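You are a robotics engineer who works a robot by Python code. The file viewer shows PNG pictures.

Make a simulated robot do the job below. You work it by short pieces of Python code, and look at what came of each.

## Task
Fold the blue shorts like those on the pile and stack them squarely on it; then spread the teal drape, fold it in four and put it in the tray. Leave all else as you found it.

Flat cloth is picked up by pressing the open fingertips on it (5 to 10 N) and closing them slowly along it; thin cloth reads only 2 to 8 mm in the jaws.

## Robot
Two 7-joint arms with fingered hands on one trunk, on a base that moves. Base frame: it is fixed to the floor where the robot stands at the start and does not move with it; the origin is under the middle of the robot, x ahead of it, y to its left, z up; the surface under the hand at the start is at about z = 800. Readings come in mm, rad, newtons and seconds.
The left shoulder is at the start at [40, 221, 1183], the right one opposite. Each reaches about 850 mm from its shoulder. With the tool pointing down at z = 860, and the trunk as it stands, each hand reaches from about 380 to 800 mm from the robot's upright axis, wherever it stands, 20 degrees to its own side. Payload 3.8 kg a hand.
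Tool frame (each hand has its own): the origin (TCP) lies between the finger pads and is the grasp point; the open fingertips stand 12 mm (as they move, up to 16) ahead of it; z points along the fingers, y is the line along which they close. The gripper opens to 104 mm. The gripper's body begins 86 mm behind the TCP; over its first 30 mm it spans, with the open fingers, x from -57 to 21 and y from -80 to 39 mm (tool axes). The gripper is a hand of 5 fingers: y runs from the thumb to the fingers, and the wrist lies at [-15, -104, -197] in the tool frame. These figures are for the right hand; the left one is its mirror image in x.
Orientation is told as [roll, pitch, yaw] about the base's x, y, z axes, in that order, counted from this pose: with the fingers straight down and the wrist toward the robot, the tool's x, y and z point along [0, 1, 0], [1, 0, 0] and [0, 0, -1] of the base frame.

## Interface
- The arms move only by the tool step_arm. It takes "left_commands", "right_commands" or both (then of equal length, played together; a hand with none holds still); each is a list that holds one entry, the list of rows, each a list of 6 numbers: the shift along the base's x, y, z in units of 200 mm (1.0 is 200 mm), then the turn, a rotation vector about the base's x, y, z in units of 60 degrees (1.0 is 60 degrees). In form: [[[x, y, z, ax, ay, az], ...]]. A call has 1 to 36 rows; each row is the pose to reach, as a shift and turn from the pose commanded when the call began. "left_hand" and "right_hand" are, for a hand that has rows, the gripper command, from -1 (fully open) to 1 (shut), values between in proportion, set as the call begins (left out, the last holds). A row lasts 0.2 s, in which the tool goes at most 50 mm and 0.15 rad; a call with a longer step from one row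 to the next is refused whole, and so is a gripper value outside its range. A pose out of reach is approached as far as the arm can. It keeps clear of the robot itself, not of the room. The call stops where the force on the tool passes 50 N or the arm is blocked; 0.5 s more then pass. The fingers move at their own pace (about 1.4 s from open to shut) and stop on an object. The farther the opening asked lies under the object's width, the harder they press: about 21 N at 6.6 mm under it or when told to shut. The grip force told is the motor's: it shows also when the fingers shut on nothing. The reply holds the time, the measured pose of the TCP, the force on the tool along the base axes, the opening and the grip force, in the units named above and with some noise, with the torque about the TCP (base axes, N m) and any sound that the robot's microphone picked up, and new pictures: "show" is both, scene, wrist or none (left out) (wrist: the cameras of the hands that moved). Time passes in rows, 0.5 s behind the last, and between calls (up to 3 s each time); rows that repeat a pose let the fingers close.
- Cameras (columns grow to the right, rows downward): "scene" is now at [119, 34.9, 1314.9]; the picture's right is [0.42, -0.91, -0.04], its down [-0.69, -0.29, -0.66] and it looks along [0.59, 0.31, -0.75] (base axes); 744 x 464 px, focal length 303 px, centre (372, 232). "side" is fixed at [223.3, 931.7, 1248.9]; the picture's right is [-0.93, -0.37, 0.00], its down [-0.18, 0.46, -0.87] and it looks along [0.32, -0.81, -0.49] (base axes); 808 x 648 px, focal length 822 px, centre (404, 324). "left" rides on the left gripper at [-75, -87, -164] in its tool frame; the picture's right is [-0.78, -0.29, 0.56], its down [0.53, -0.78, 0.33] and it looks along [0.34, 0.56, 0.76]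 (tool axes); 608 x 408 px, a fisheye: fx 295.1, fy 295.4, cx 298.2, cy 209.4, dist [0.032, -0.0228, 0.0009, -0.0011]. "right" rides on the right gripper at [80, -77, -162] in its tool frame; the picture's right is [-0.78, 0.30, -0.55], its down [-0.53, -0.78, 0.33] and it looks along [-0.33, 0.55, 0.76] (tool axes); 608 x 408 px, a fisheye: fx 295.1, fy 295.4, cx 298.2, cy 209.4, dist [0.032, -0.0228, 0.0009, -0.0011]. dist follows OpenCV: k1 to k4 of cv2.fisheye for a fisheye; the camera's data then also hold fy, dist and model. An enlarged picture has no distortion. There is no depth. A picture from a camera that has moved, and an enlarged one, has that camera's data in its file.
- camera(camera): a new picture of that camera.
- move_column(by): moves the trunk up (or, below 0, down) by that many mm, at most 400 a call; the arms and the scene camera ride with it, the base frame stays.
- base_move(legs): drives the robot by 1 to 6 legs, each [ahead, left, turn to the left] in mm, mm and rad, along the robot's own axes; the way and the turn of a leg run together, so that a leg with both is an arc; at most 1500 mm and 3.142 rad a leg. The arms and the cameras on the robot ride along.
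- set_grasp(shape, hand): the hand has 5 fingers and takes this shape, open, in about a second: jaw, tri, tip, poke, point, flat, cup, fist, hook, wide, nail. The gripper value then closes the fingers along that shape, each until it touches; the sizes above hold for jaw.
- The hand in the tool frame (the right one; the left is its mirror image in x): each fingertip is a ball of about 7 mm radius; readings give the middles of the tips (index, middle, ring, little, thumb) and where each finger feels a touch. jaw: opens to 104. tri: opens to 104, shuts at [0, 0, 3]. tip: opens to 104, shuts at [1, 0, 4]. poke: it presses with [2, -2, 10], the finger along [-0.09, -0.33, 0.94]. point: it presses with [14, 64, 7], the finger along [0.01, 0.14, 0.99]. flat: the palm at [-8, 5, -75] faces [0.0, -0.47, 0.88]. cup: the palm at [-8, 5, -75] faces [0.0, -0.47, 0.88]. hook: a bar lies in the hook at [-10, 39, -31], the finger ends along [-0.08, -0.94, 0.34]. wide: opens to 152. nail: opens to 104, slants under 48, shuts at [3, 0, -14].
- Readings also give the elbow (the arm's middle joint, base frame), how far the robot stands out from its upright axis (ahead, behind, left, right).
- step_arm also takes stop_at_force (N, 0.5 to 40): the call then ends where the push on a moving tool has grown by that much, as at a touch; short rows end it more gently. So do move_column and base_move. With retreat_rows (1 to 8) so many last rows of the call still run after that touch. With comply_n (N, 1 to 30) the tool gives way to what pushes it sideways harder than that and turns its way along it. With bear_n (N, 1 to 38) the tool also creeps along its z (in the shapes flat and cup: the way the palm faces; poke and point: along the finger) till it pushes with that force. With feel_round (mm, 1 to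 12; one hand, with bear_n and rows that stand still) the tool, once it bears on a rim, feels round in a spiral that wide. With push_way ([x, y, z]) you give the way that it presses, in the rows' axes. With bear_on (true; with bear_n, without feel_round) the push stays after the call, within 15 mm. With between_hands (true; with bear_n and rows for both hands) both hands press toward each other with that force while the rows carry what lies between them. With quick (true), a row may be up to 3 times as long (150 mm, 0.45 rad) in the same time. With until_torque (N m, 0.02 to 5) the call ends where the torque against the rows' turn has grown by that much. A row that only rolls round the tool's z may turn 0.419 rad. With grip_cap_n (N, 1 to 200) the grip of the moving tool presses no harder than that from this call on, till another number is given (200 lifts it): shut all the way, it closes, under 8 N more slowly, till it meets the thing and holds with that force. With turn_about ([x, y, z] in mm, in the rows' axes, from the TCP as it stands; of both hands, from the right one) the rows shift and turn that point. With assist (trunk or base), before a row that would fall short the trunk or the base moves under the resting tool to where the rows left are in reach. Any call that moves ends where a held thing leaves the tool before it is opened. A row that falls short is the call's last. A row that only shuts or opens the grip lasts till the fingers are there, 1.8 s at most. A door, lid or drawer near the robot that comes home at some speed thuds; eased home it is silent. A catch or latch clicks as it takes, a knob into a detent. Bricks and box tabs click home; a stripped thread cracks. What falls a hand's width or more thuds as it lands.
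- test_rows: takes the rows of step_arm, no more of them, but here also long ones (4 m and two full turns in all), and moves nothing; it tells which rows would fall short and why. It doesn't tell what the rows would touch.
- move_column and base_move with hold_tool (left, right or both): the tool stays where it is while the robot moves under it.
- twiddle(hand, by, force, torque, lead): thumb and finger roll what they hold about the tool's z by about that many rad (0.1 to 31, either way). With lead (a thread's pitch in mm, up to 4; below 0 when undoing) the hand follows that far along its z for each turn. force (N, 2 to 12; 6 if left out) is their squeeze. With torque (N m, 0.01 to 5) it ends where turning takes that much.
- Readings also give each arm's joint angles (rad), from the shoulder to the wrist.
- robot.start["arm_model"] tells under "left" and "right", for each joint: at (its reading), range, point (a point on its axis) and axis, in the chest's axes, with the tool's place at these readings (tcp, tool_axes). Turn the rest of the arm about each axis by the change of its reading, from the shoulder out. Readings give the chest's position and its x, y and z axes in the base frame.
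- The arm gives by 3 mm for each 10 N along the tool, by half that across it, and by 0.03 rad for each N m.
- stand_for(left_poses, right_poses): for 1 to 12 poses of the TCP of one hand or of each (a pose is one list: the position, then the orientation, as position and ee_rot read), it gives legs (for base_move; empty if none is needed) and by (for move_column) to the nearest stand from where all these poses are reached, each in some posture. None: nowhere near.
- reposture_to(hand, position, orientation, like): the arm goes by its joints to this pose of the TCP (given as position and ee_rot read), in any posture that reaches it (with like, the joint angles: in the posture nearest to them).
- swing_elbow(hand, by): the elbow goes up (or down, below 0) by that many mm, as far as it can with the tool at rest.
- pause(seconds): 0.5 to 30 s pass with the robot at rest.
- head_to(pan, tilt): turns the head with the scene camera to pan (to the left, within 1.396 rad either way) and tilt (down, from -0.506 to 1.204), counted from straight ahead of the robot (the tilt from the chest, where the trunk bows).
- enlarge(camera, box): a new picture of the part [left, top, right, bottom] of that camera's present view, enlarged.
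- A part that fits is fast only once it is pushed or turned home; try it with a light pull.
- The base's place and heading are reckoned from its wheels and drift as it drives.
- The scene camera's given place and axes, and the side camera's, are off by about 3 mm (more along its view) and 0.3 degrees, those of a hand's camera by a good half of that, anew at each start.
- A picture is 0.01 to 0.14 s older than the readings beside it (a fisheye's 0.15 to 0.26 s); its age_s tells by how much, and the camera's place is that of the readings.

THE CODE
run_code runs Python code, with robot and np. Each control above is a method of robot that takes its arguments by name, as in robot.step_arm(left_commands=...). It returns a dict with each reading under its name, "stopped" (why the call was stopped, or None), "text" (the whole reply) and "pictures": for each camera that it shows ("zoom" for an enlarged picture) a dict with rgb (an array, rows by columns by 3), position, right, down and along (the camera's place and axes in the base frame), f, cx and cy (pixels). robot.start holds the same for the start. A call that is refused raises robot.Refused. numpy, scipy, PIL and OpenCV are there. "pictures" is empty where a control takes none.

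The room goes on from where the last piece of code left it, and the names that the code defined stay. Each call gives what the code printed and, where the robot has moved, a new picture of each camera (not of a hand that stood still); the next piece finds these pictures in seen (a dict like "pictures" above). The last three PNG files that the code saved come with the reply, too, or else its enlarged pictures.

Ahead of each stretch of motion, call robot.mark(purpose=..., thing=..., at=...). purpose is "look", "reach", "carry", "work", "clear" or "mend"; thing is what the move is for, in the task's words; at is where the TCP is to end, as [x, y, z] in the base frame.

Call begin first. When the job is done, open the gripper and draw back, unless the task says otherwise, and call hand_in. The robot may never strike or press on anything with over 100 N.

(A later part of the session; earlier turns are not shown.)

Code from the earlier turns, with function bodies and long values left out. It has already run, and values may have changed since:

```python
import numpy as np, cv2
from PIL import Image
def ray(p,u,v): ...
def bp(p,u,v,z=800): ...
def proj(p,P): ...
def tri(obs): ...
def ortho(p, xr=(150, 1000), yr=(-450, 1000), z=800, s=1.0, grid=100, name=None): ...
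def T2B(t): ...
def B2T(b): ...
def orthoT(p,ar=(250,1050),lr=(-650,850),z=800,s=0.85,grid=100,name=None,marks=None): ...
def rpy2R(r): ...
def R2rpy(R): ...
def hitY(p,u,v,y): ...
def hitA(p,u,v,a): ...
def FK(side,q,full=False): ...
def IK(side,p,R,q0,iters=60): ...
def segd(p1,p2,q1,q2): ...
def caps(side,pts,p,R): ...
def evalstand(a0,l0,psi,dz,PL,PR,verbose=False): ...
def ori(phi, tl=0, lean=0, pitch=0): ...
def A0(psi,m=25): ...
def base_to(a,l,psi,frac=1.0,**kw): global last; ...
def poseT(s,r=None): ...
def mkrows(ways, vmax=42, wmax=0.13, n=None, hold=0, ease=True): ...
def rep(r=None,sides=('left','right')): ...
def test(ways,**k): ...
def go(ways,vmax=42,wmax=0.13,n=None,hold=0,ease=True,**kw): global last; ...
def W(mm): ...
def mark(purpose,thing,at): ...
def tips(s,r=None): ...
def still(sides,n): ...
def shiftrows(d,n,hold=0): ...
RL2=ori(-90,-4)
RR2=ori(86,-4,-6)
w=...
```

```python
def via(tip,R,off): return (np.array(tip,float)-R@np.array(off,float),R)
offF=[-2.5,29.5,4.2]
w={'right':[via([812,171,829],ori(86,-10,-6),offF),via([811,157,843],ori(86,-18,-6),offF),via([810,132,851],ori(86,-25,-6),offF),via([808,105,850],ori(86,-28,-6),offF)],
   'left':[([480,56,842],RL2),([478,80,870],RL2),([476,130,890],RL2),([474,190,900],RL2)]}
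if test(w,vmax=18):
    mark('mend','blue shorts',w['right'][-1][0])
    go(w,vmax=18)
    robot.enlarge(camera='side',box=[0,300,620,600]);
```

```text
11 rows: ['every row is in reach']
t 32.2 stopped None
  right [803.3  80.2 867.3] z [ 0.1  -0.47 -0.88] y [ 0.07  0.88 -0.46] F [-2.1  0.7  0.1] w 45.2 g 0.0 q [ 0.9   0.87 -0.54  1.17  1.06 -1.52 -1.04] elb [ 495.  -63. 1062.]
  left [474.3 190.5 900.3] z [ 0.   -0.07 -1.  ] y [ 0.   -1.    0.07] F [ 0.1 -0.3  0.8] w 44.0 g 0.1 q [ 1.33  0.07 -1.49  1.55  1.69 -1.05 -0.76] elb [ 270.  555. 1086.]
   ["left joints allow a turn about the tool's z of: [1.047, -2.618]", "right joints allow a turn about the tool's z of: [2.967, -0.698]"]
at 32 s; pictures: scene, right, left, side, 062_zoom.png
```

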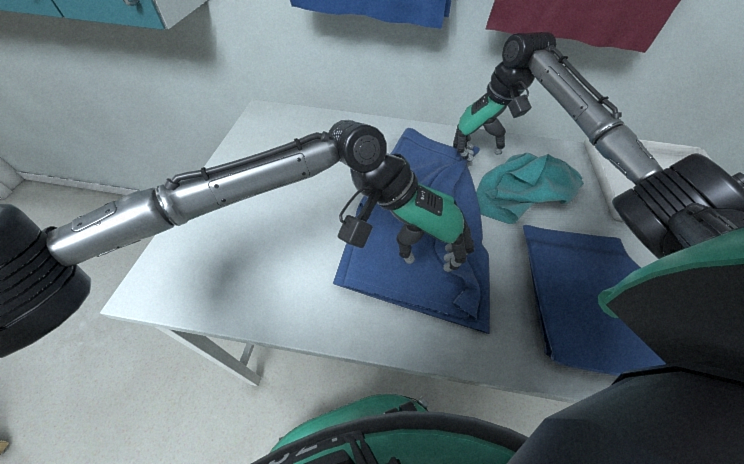

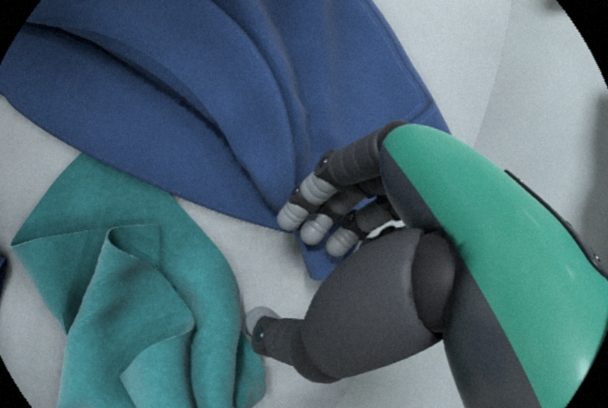

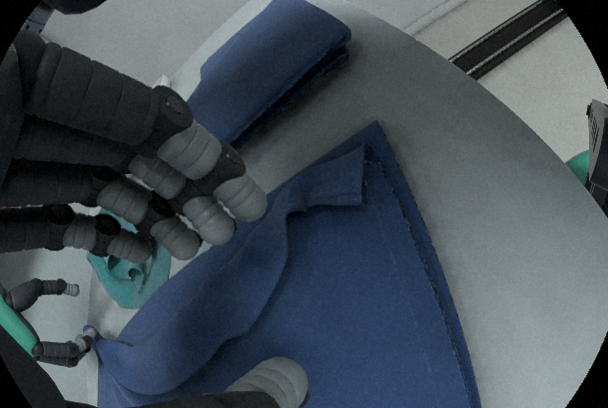

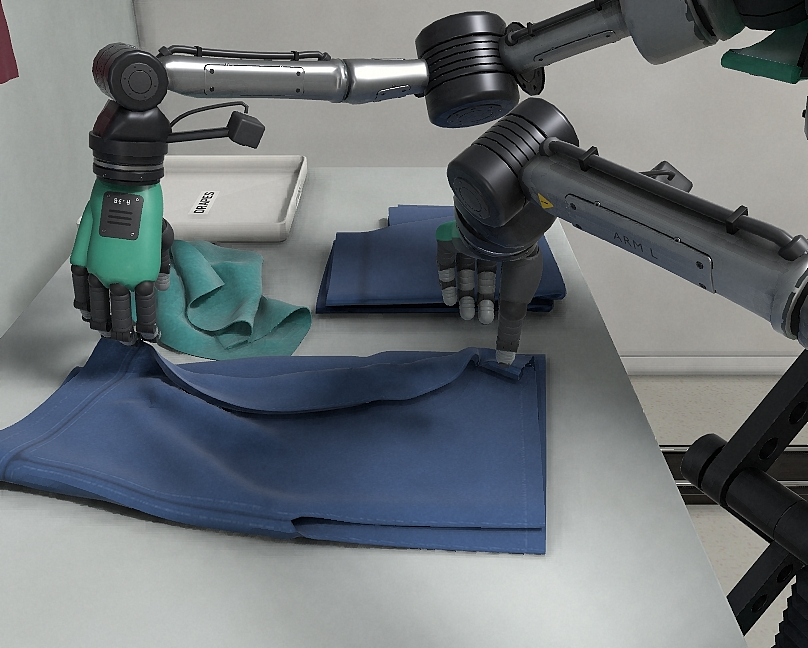

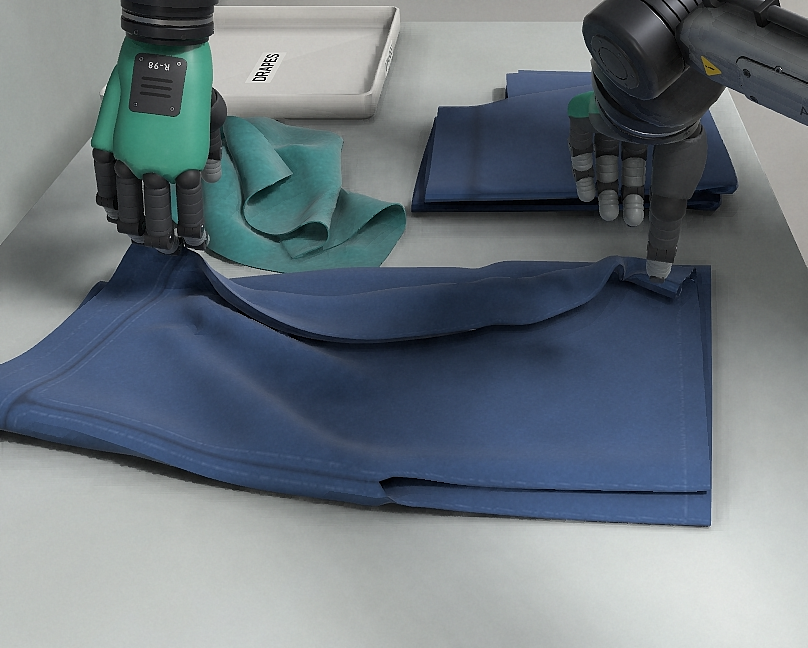

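```python
C={k:robot.camera(camera=k)['pictures'][k] for k in('left','right','scene','side')}
Zs=robot.enlarge(camera='side',box=[100,310,580,480])['pictures']['zoom']
Zc=robot.enlarge(camera='scene',box=[320,110,560,350])['pictures']['zoom']
ims=[orthoT(p,ar=(380,940),lr=(0,400),z=818,s=1.05,grid=50) for p in (Zc,C['right'],C['left'])]
Image.fromarray(np.hstack(ims)).save('o.png');Image.fromarray(Zs['rgb']).save('zs.png');Image.fromarray(Zc['rgb']).save('zc.png')
```

```text
at 33 s; pictures: o.png, zs.png, zc.png
```

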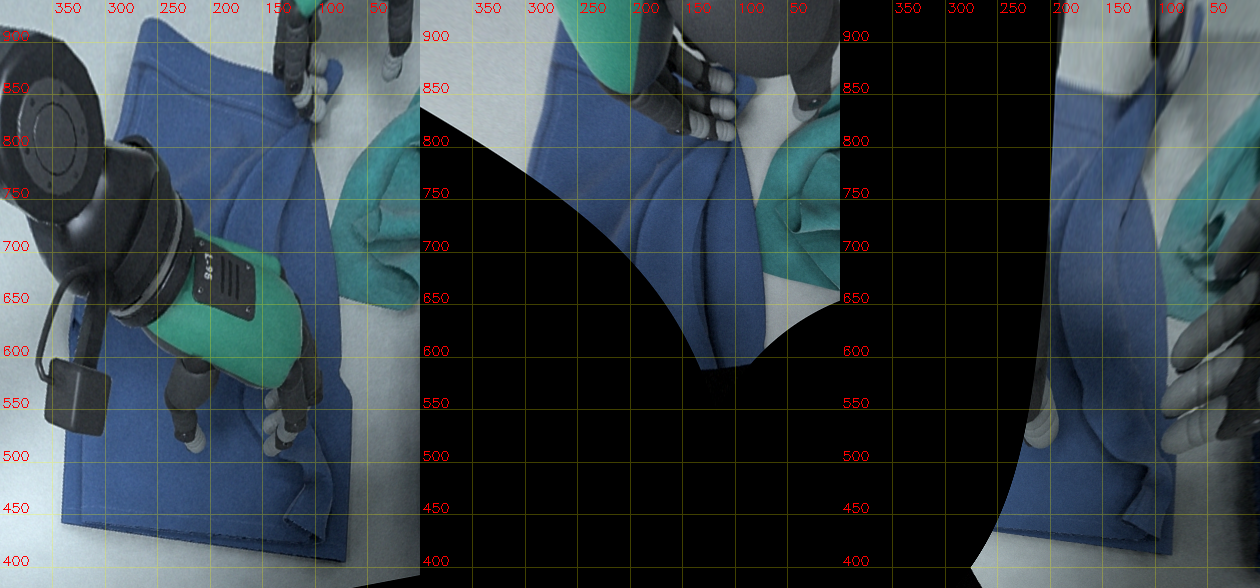

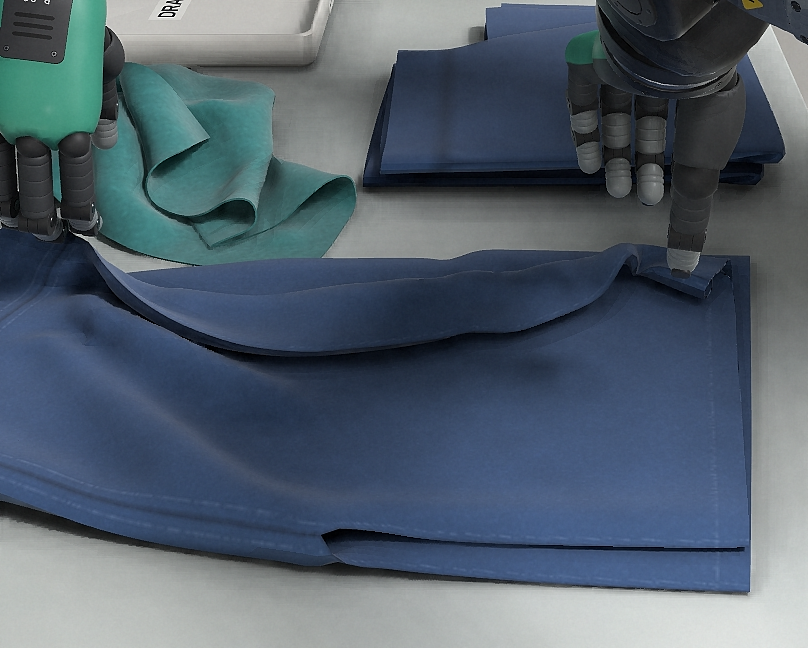

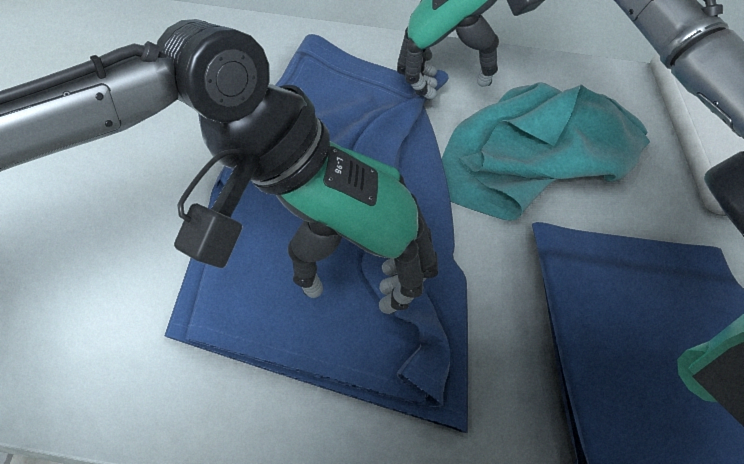

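```python
Zl=robot.enlarge(camera='left',box=[80,170,400,408])['pictures']['zoom']
Zr=robot.enlarge(camera='right',box=[20,0,360,280])['pictures']['zoom']
def epi(p1,u,v,p2,zs=(805,815,825,835,845),im=None):
    im=p2['rgb'].copy() if im is None else im
    for zz in zs:
        X=bp(p1,u,v,zz);a,b=proj(p2,X);cv2.circle(im,(int(a),int(b)),2,(255,255,0) if zz!=825 else (255,0,0),-1)
    return im
iml=Zl['rgb'].copy();imr=Zr['rgb'].copy();imc=Zc['rgb'].copy()
for u,v in [(150,312),(220,347),(300,353),(400,345),(456,335),(520,331),(590,302)]:
    epi(Zs,u,v,Zl,im=iml);epi(Zs,u,v,Zr,im=imr);epi(Zs,u,v,Zc,im=imc);print(np.round(B2T(bp(Zs,u,v,825))))
Image.fromarray(iml).save('a.png');Image.fromarray(imr).save('b.png');Image.fromarray(imc).save('c.png')
```

```text
[749. 152. 825.]
[704. 185. 825.]
[662. 191. 825.]
[610. 184. 825.]
[580. 174. 825.]
[546. 171. 825.]
[507. 143. 825.]
at 33 s; pictures: a.png, b.png, c.png
```

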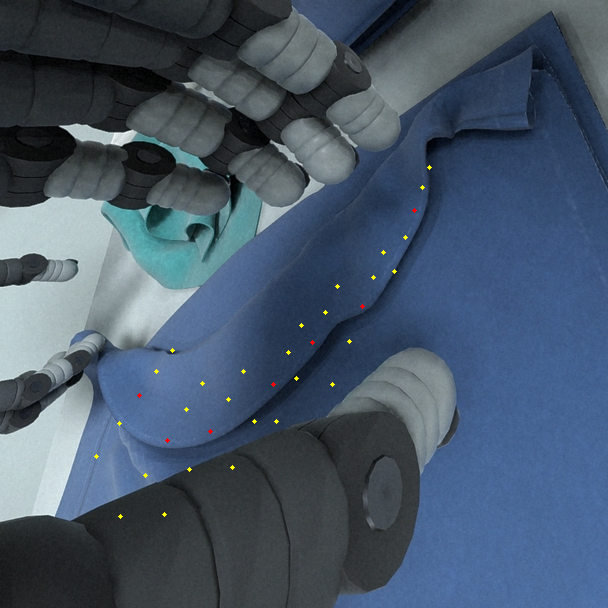

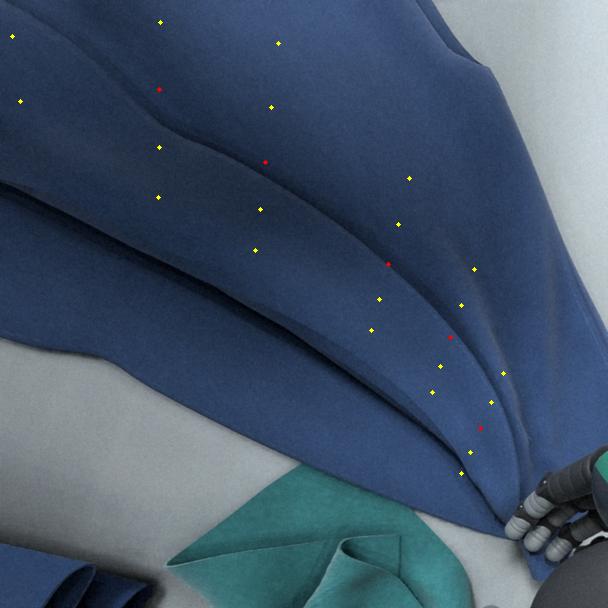

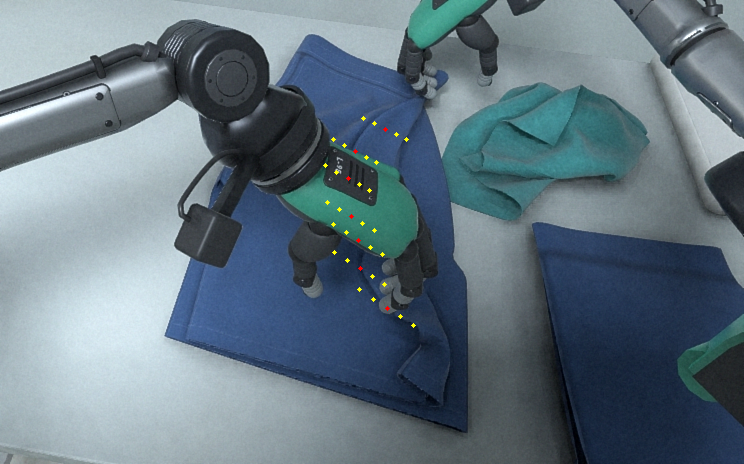

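```python
Rs=ori(86,-22,-2)
wr=[via([760,150,880],Rs,offF),via([660,222,860],Rs,offF),via([630,214,826],Rs,offF)]
wl=[([470,290,905],RL2),([460,400,905],ori(-75,-2)),([460,430,905],ori(-65))]
w={'right':wr,'left':wl}
if test(w):
    mark('mend','blue shorts',wr[-1][0])
    go(w)
    print(np.round(tips('right')))
    robot.enlarge(camera='side',box=[180,310,480,480]);
```

```text
9 rows: ['every row is in reach']
t 34.9 stopped None
  right [625.  188.9 841. ] z [ 0.04 -0.38 -0.92] y [ 0.07  0.92 -0.38] F [-1.4  0.7 -0.2] w 45.2 g 0.0 q [ 0.53  0.97 -0.52  1.88  1.1  -1.46 -0.44] elb [ 449. -110. 1032.]
  left [459.3 429.9 905. ] z [ 0.01 -0.   -1.  ] y [ 0.42 -0.91  0.  ] F [ 0.2 -0.1  0.9] w 44.0 g 0.1 q [ 1.34  0.72 -1.42  1.84  1.69 -1.03 -0.66] elb [ 137.  686. 1109.]
   ["left joints allow a turn about the tool's z of: [2.618, -3.142]", "right joints allow a turn about the tool's z of: [1.745, -2.793]"]
[[622. 214. 826.]
 [638. 215. 827.]
 [655. 215. 832.]
 [669. 220. 843.]
 [623. 160. 849.]]
at 35 s; pictures: scene, right, left, side, 074_zoom.png
```

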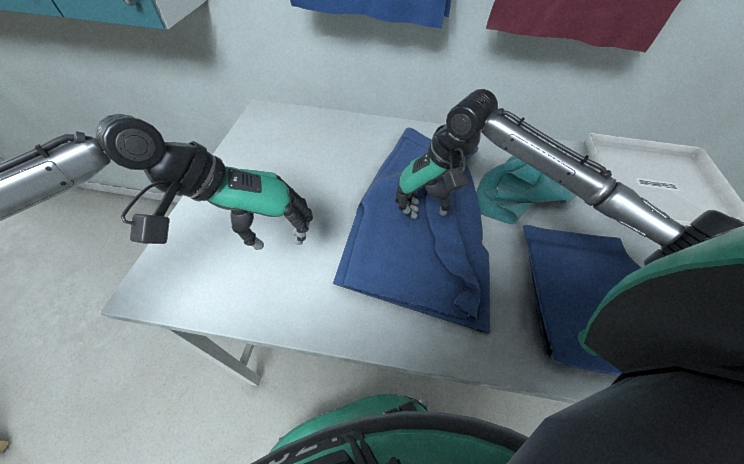

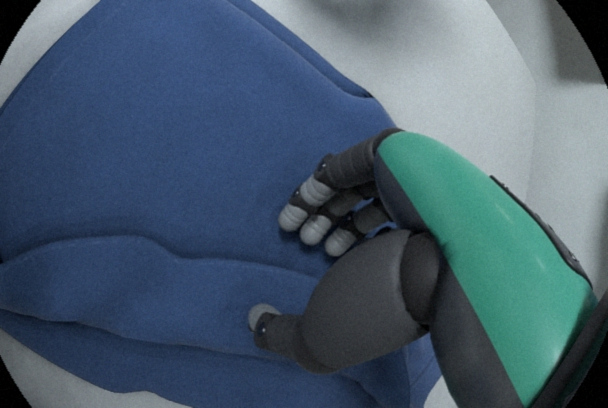

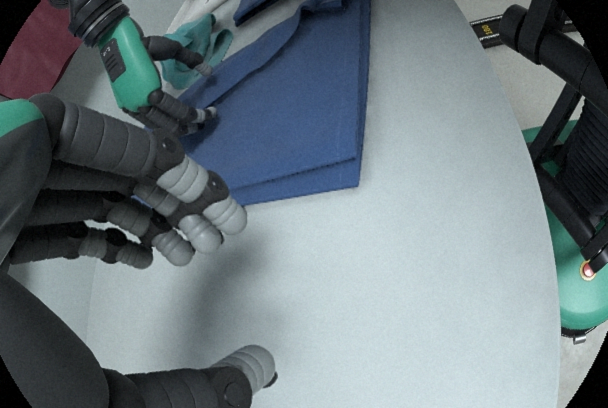

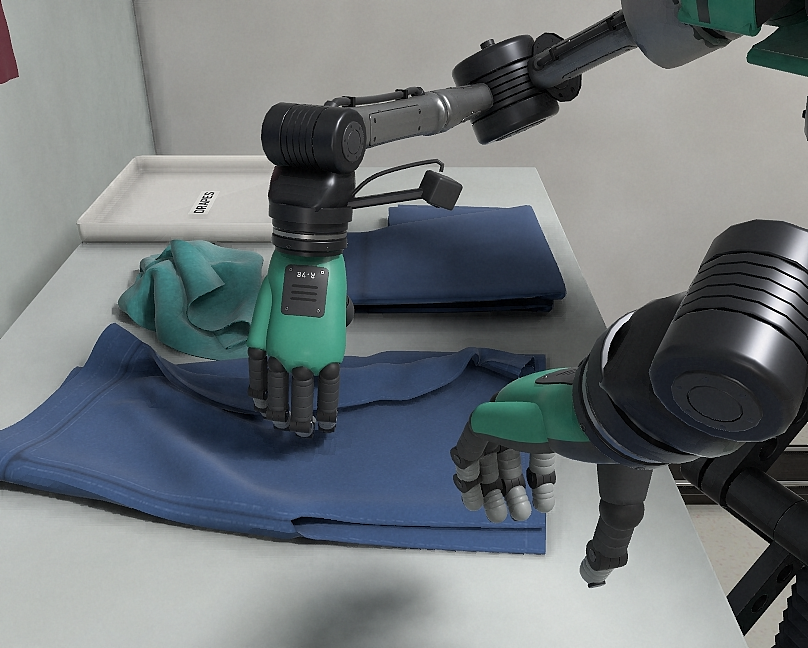

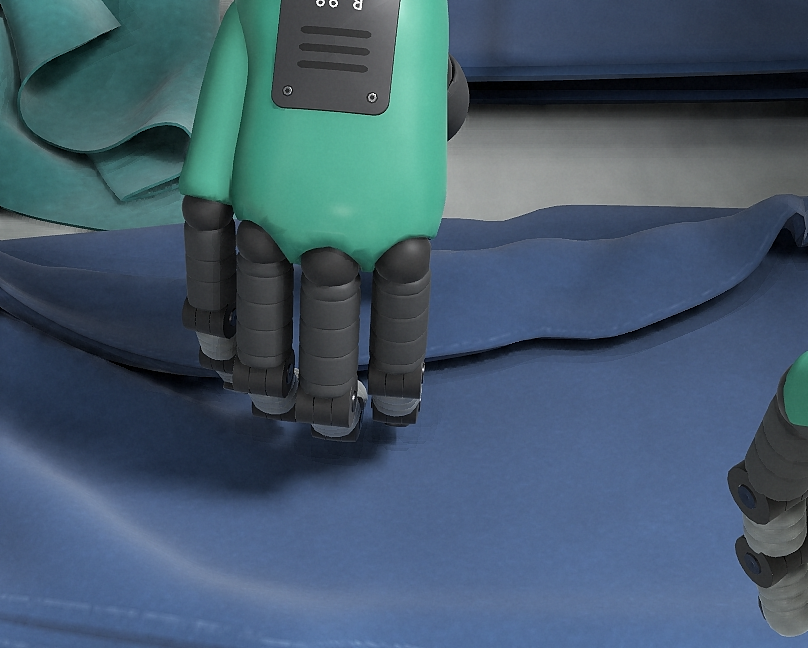

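```python
wr=[via(t,Rs,offF) for t in ([630,203,823],[630,178,822],[628,168,833],[622,150,847],[610,122,853],[585,90,848],[545,62,842])]
w={'right':wr}
if test(w,vmax=14):
    mark('mend','blue shorts',wr[-1][0])
    go(w,vmax=14)
    robot.enlarge(camera='side',box=[0,300,620,600]);
```

```text
17 rows: ['every row is in reach']
t 38.6 stopped None
  right [540.3  36.6 857.4] z [ 0.04 -0.37 -0.93] y [ 0.07  0.93 -0.37] F [-1.8  0.7 -0.1] w 45.2 g 0.0 q [ 0.2   2.04 -0.7   2.29  1.7  -0.58 -0.56] elb [ 394. -184. 1300.]
   ["right joints allow a turn about the tool's z of: [0.175, -3.142]"]
at 39 s; pictures: scene, right, side, 078_zoom.png
```

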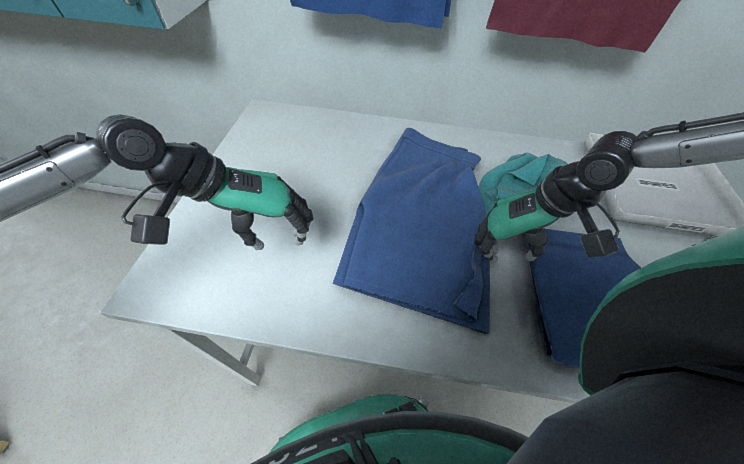

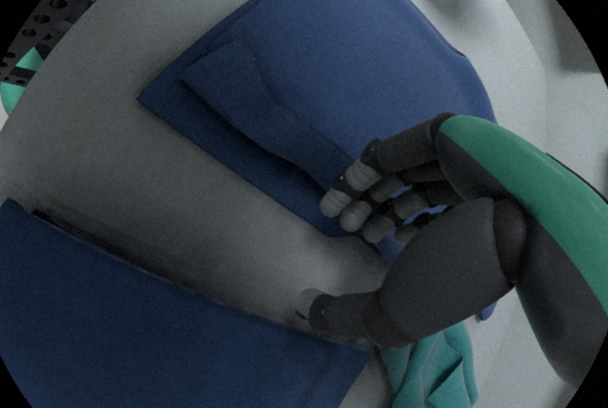

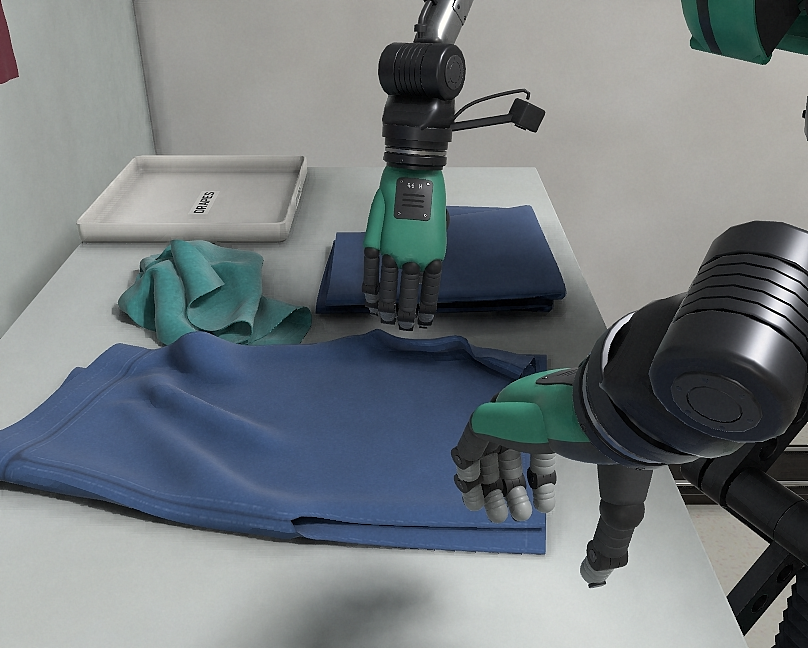

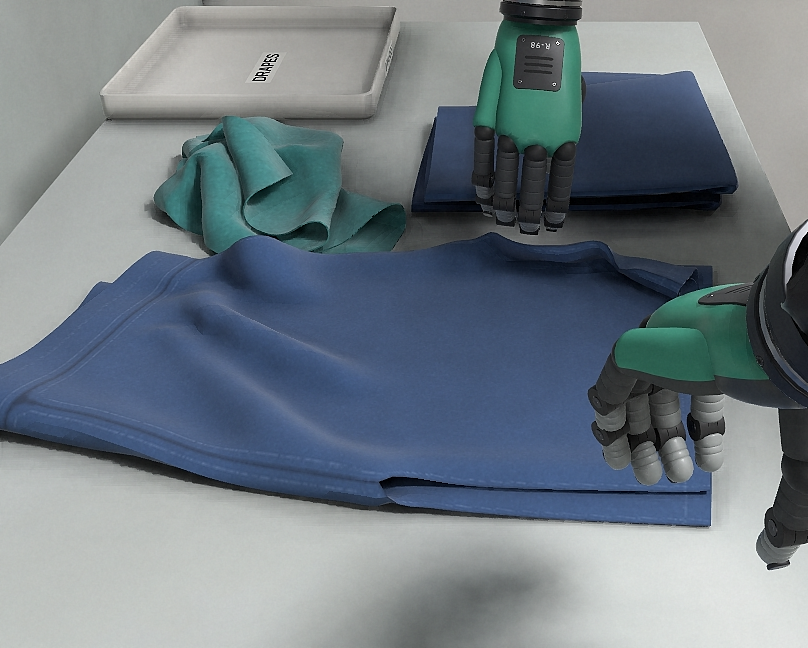

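```python
Zs=robot.enlarge(camera='side',box=[360,300,570,430])['pictures']['zoom']
Zc=robot.enlarge(camera='scene',box=[320,110,560,350])['pictures']['zoom']
Zr=robot.enlarge(camera='right',box=[120,10,380,250])['pictures']['zoom']
ims=[orthoT(p,ar=(380,960),lr=(0,400),z=812,s=1.3,grid=50) for p in (Zc,Zr)]
Image.fromarray(np.hstack(ims)).save('o.png');Image.fromarray(Zs['rgb']).save('zs.png');Image.fromarray(Zr['rgb']).save('zc.png')
```

```text
at 39 s; pictures: o.png, zs.png, zc.png
```

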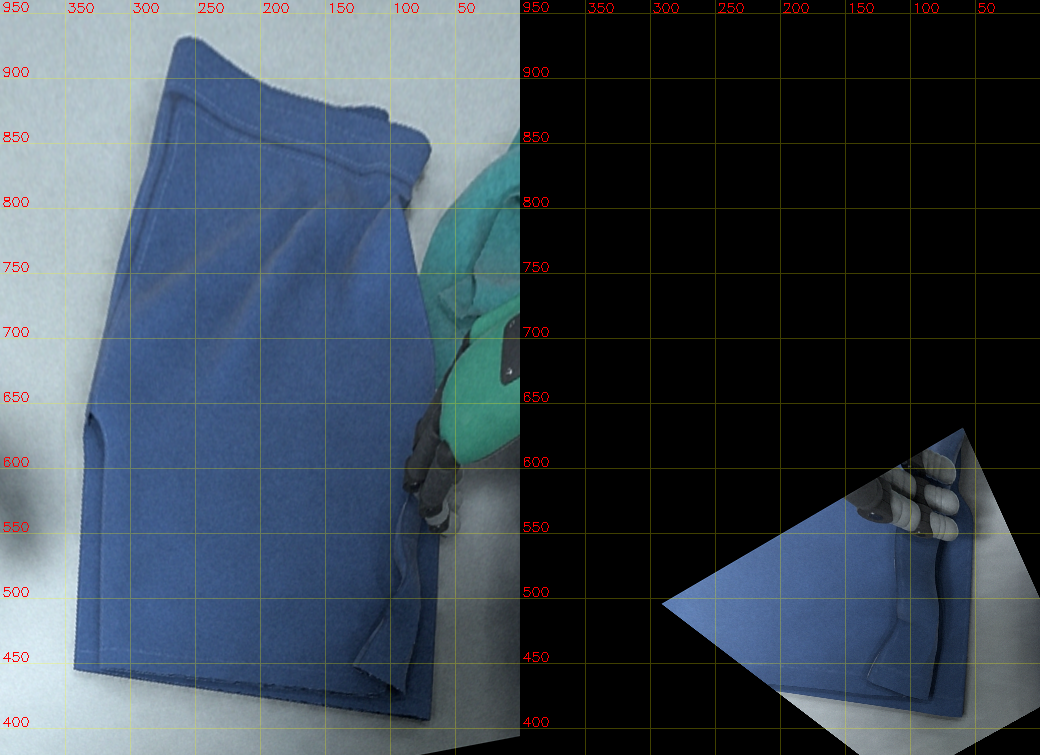

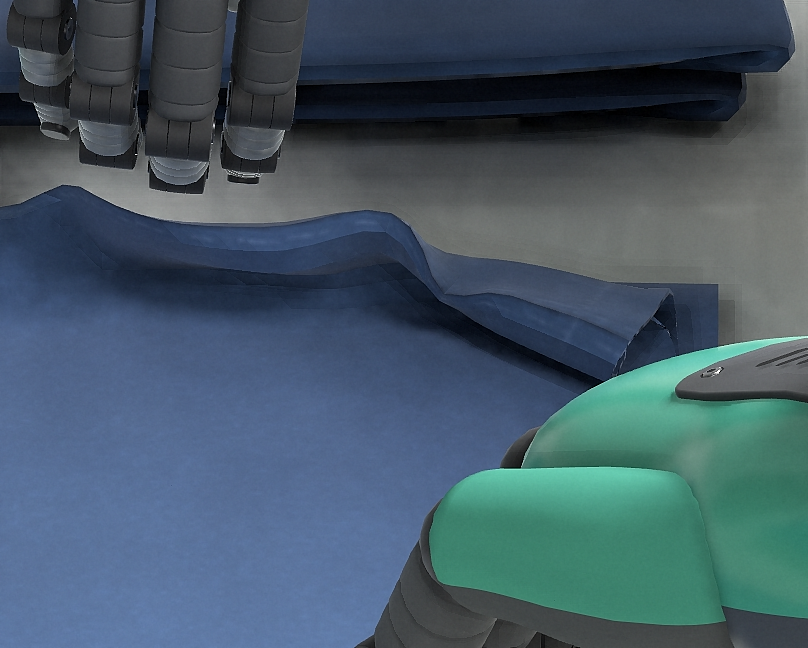

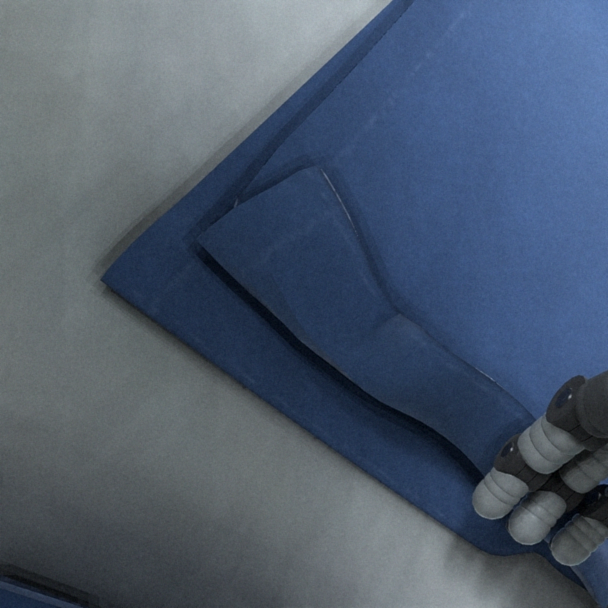

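```python
wr=[via(t,Rs,offF) for t in ([530,85,862],[512,138,856],[508,138,826],[506,108,824],[499,92,833],[484,74,838],[455,60,835],[420,45,833])]
w={'right':wr}
if test(w,vmax=20):
    mark('mend','blue shorts',wr[-1][0])
    go(w,vmax=20)
    robot.enlarge(camera='side',box=[0,300,620,600]);
```

```text
16 rows: ['right hand would fall short: row 13, 14, 15, 16 (row 13: joint 4 at its end (1 is at the shoulder); short by 20.0 mm and 0.0 rad; the last pose is in reach with the trunk moved by 100.0 mm; with assist the robot looks for a place from which the rows are in reach)']
at 39 s; pictures: scene, side
```

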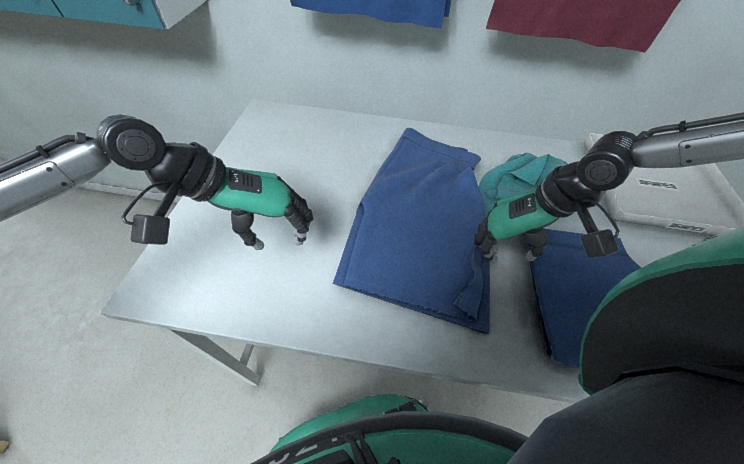

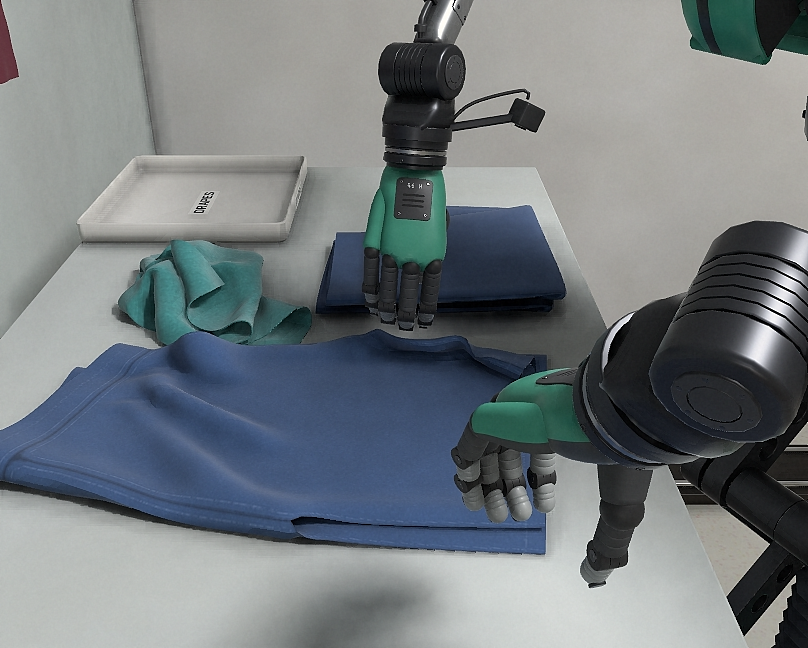

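```python
Rs2=ori(86,-20,4);Rs3=ori(90,-10,14)
wr=[via(t,R,offF) for t,R in (([530,85,862],Rs),([512,138,856],Rs2),([508,138,826],Rs2),([506,108,824],Rs2),([499,92,833],Rs2),([484,74,838],ori(88,-16,8)),([455,60,836],Rs3),([432,48,835],Rs3))]
w={'right':wr}
if test(w,vmax=20):
    mark('mend','blue shorts',wr[-1][0])
    go(w,vmax=20)
    robot.enlarge(camera='side',box=[0,300,620,600]);
```

```text
15 rows: ['every row is in reach']
t 42.0 stopped None
  right [430.2  19.6 843.8] z [-0.24 -0.17 -0.96] y [ 0.    0.98 -0.17] F [-1.1  0.8 -0.5] w 45.2 g 0.0 q [ 0.46  2.1  -1.18  2.35  2.3  -0.56 -1.23] elb [ 354. -204. 1304.]
   ["right joints allow a turn about the tool's z of: [0.349, -2.967]"]
at 42 s; pictures: scene, right, side, 087_zoom.png
```

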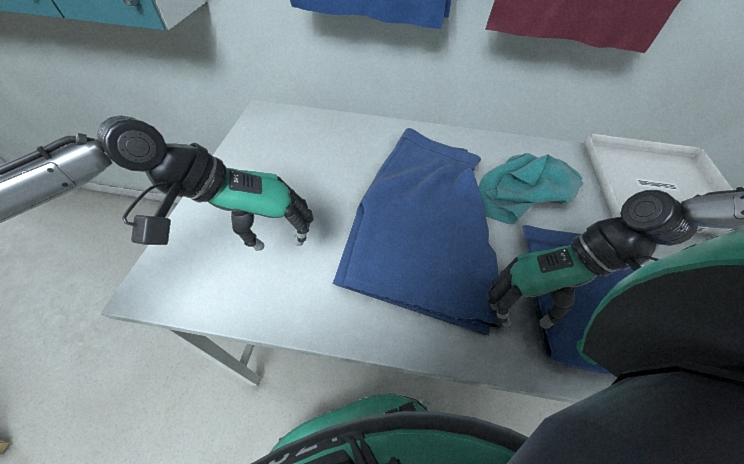

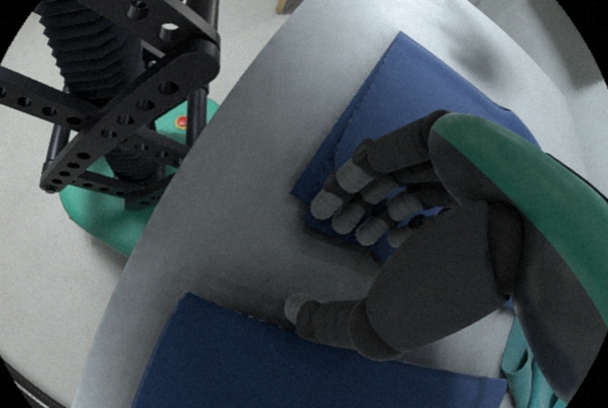

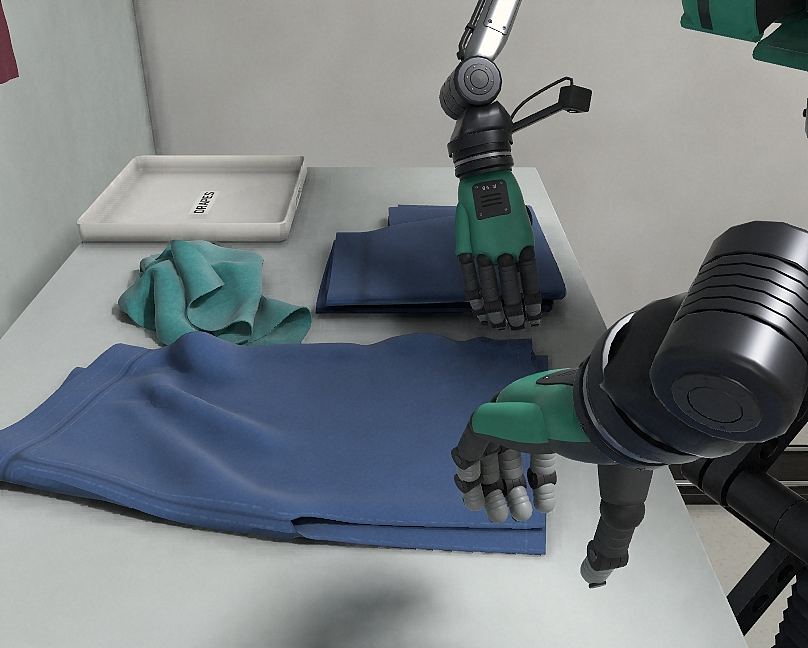

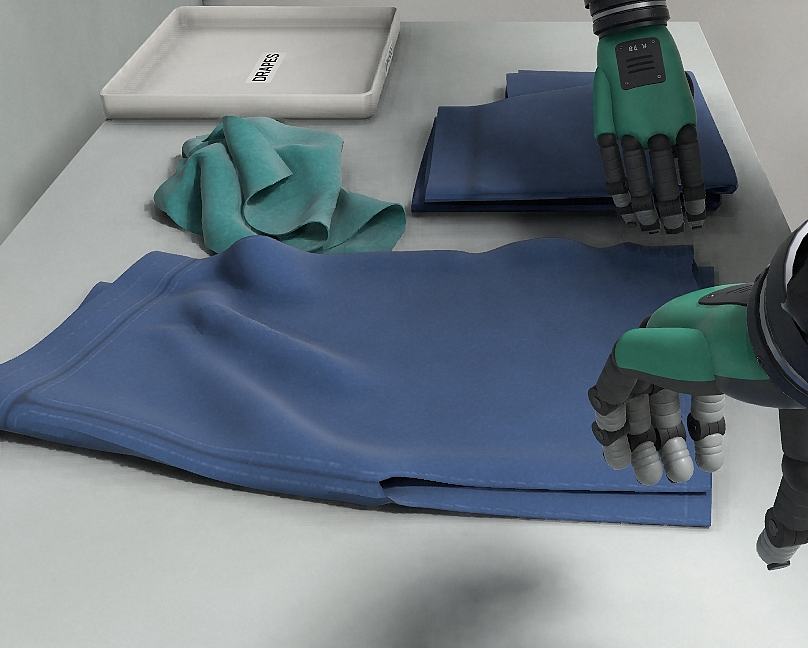

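```python
Zc=robot.enlarge(camera='scene',box=[310,110,560,350])['pictures']['zoom']
Zl=robot.enlarge(camera='left',box=[90,0,400,230])['pictures']['zoom']
Sc=robot.camera(camera='scene')['pictures']['scene']
ims=[orthoT(p,ar=(340,960),lr=(-40,400),z=810,s=1.4,grid=50) for p in (Zc,seen['side'])]
Image.fromarray(np.hstack(ims)).save('o.png');Image.fromarray(Zl['rgb']).save('zl.png');Image.fromarray(Zc['rgb']).save('zc.png')
```

```text
at 42 s; pictures: o.png, zl.png, zc.png
```

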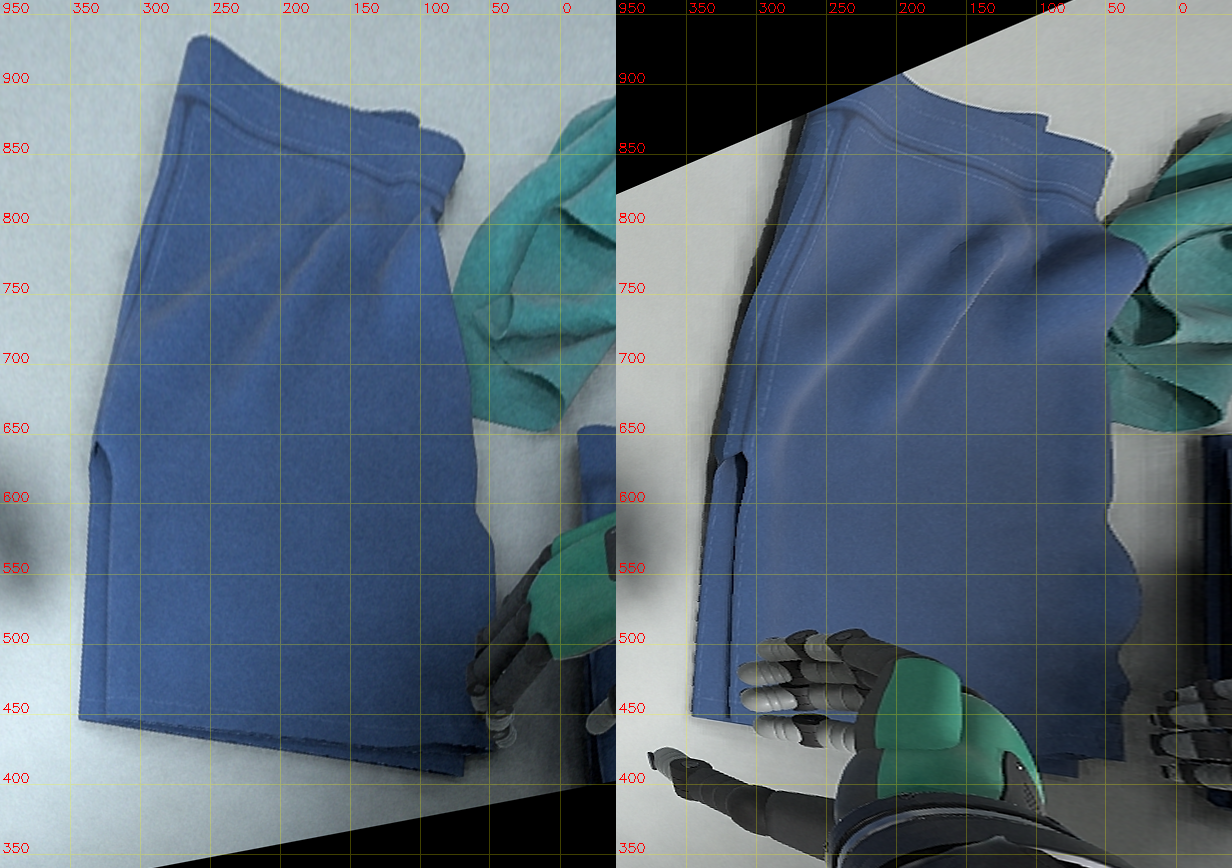

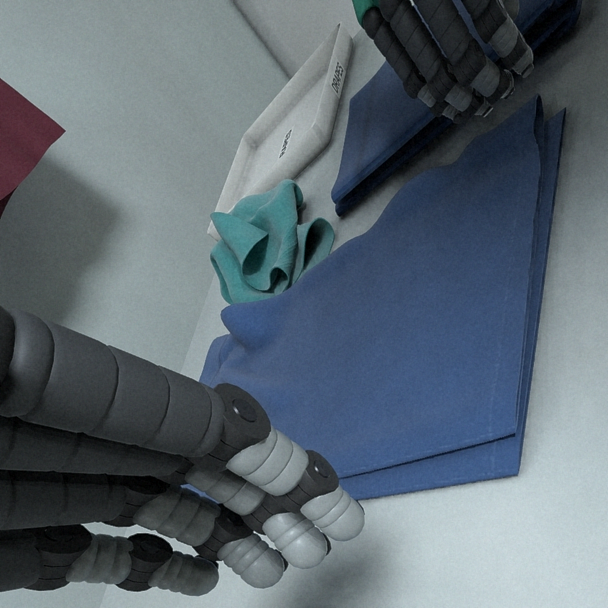

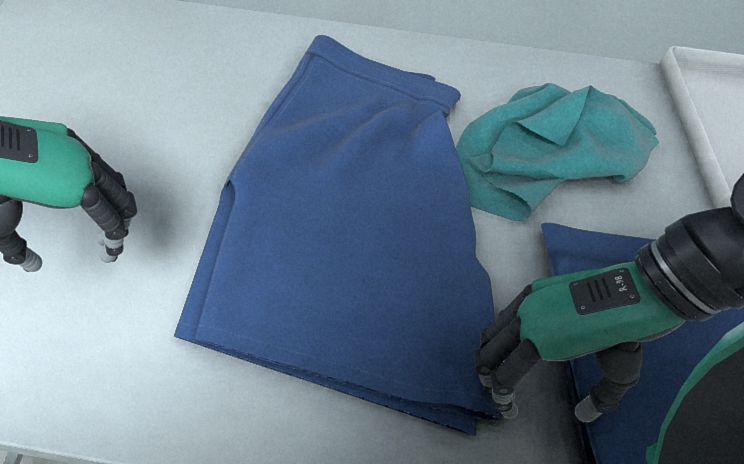

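```python
GL=np.array([650,294,835.]);GR=np.array([628,126,835.])
for toe,ln in ((6,6),(8,8),(10,10)):
    RL=ori(-7-toe,0,-ln,1.5);RR=ori(-7+toe,0,ln,1.5)
    cl=GL+RL@np.array([-75,-87,-164]);cr=GR+RR@np.array([80,-77,-162])
    print(toe,ln,np.round(cl),np.round(cr),np.round(np.linalg.norm(cl-cr)))
    w={'left':[([560,370,905],ori(-40,0,-4)),(GL+[0,0,40],RL),(GL,RL)],'right':[([520,50,900],ori(50,0,8)),(GR+[0,0,40],RR),(GR,RR)]}
    test(w)
```

```text
6 6 [ 548.  258. 1004.] [ 548.  190. 1002.] 68.0
16 rows: ['every row is in reach']
8 8 [ 548.  268. 1006.] [ 546.  182. 1005.] 86.0
16 rows: ['every row is in reach']
10 10 [ 549.  277. 1007.] [ 544.  173. 1006.] 104.0
15 rows: ['every row is in reach']
at 42 s; pictures: scene, side
```

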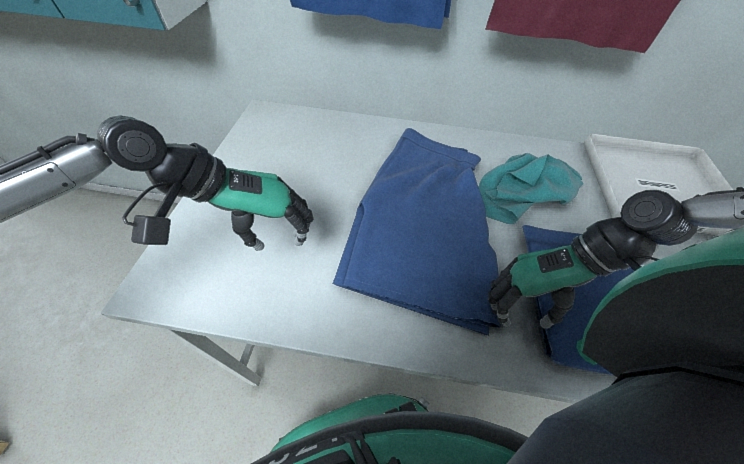

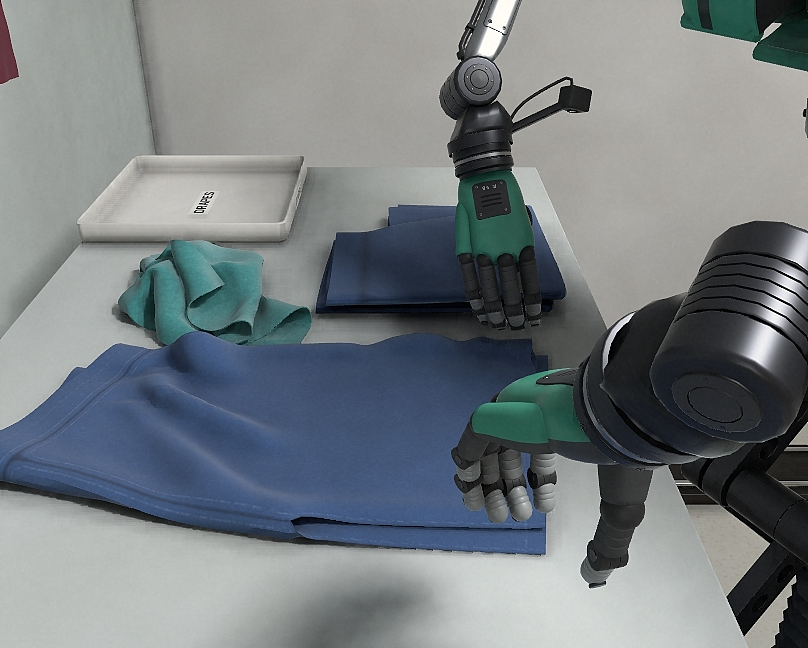

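```python
RL=ori(-15,0,-10,1.7);RR=ori(1,0,10,1.7)
GL[2]=GR[2]=829
w={'left':[([560,380,905],ori(-40,0,-6)),(GL+[0,0,45],RL),(GL,RL)],'right':[([520,50,905],ori(50,0,10)),(GR+[0,0,45],RR),(GR,RR)]}
if test(w):
    mark('reach','blue shorts',GL)
    go(w,left_hand=-1,right_hand=-1)
    print(np.round(tips('left')),np.round(tips('right')))
    a=orthoT(seen['left'],ar=(540,760),lr=(200,400),z=812,s=2.5,grid=50,marks=tips('left'))
    b=orthoT(seen['right'],ar=(540,760),lr=(20,220),z=812,s=2.5,grid=50,marks=tips('right'))
```

```text
16 rows: ['every row is in reach']
t 46.7 stopped None
  left [649.5 293.8 829.4] z [-0.03 -0.17 -0.98] y [ 0.97 -0.25  0.02] F [ 0.6 -0.1 -0.5] w 104.0 g 0.0 q [ 1.33 -0.01 -1.59  1.12  1.12 -0.73  0.5 ] elb [ 280.  535. 1083.]
  right [628.1 125.7 828.9] z [ 0.03  0.18 -0.98] y [1.   0.02 0.03] F [ 0.8 -0.2  0.4] w 98.8 g 0.0 q [ 0.92  1.58 -1.41  2.27  0.38 -0.91  1.77] elb [ 415. -200. 1169.]
   ["left joints allow a turn about the tool's z of: [0.873, -1.222]", "right joints allow a turn about the tool's z of: [1.745, -0.698]"]
[[705. 273. 828.]
 [710. 288. 825.]
 [714. 305. 824.]
 [716. 324. 841.]
 [592. 309. 826.]] [[687. 133. 830.]
 [687. 117. 825.]
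 [688.  99. 826.]
 [685.  81. 842.]
 [568. 125. 825.]]
at 47 s; pictures: scene, right, left, side
```

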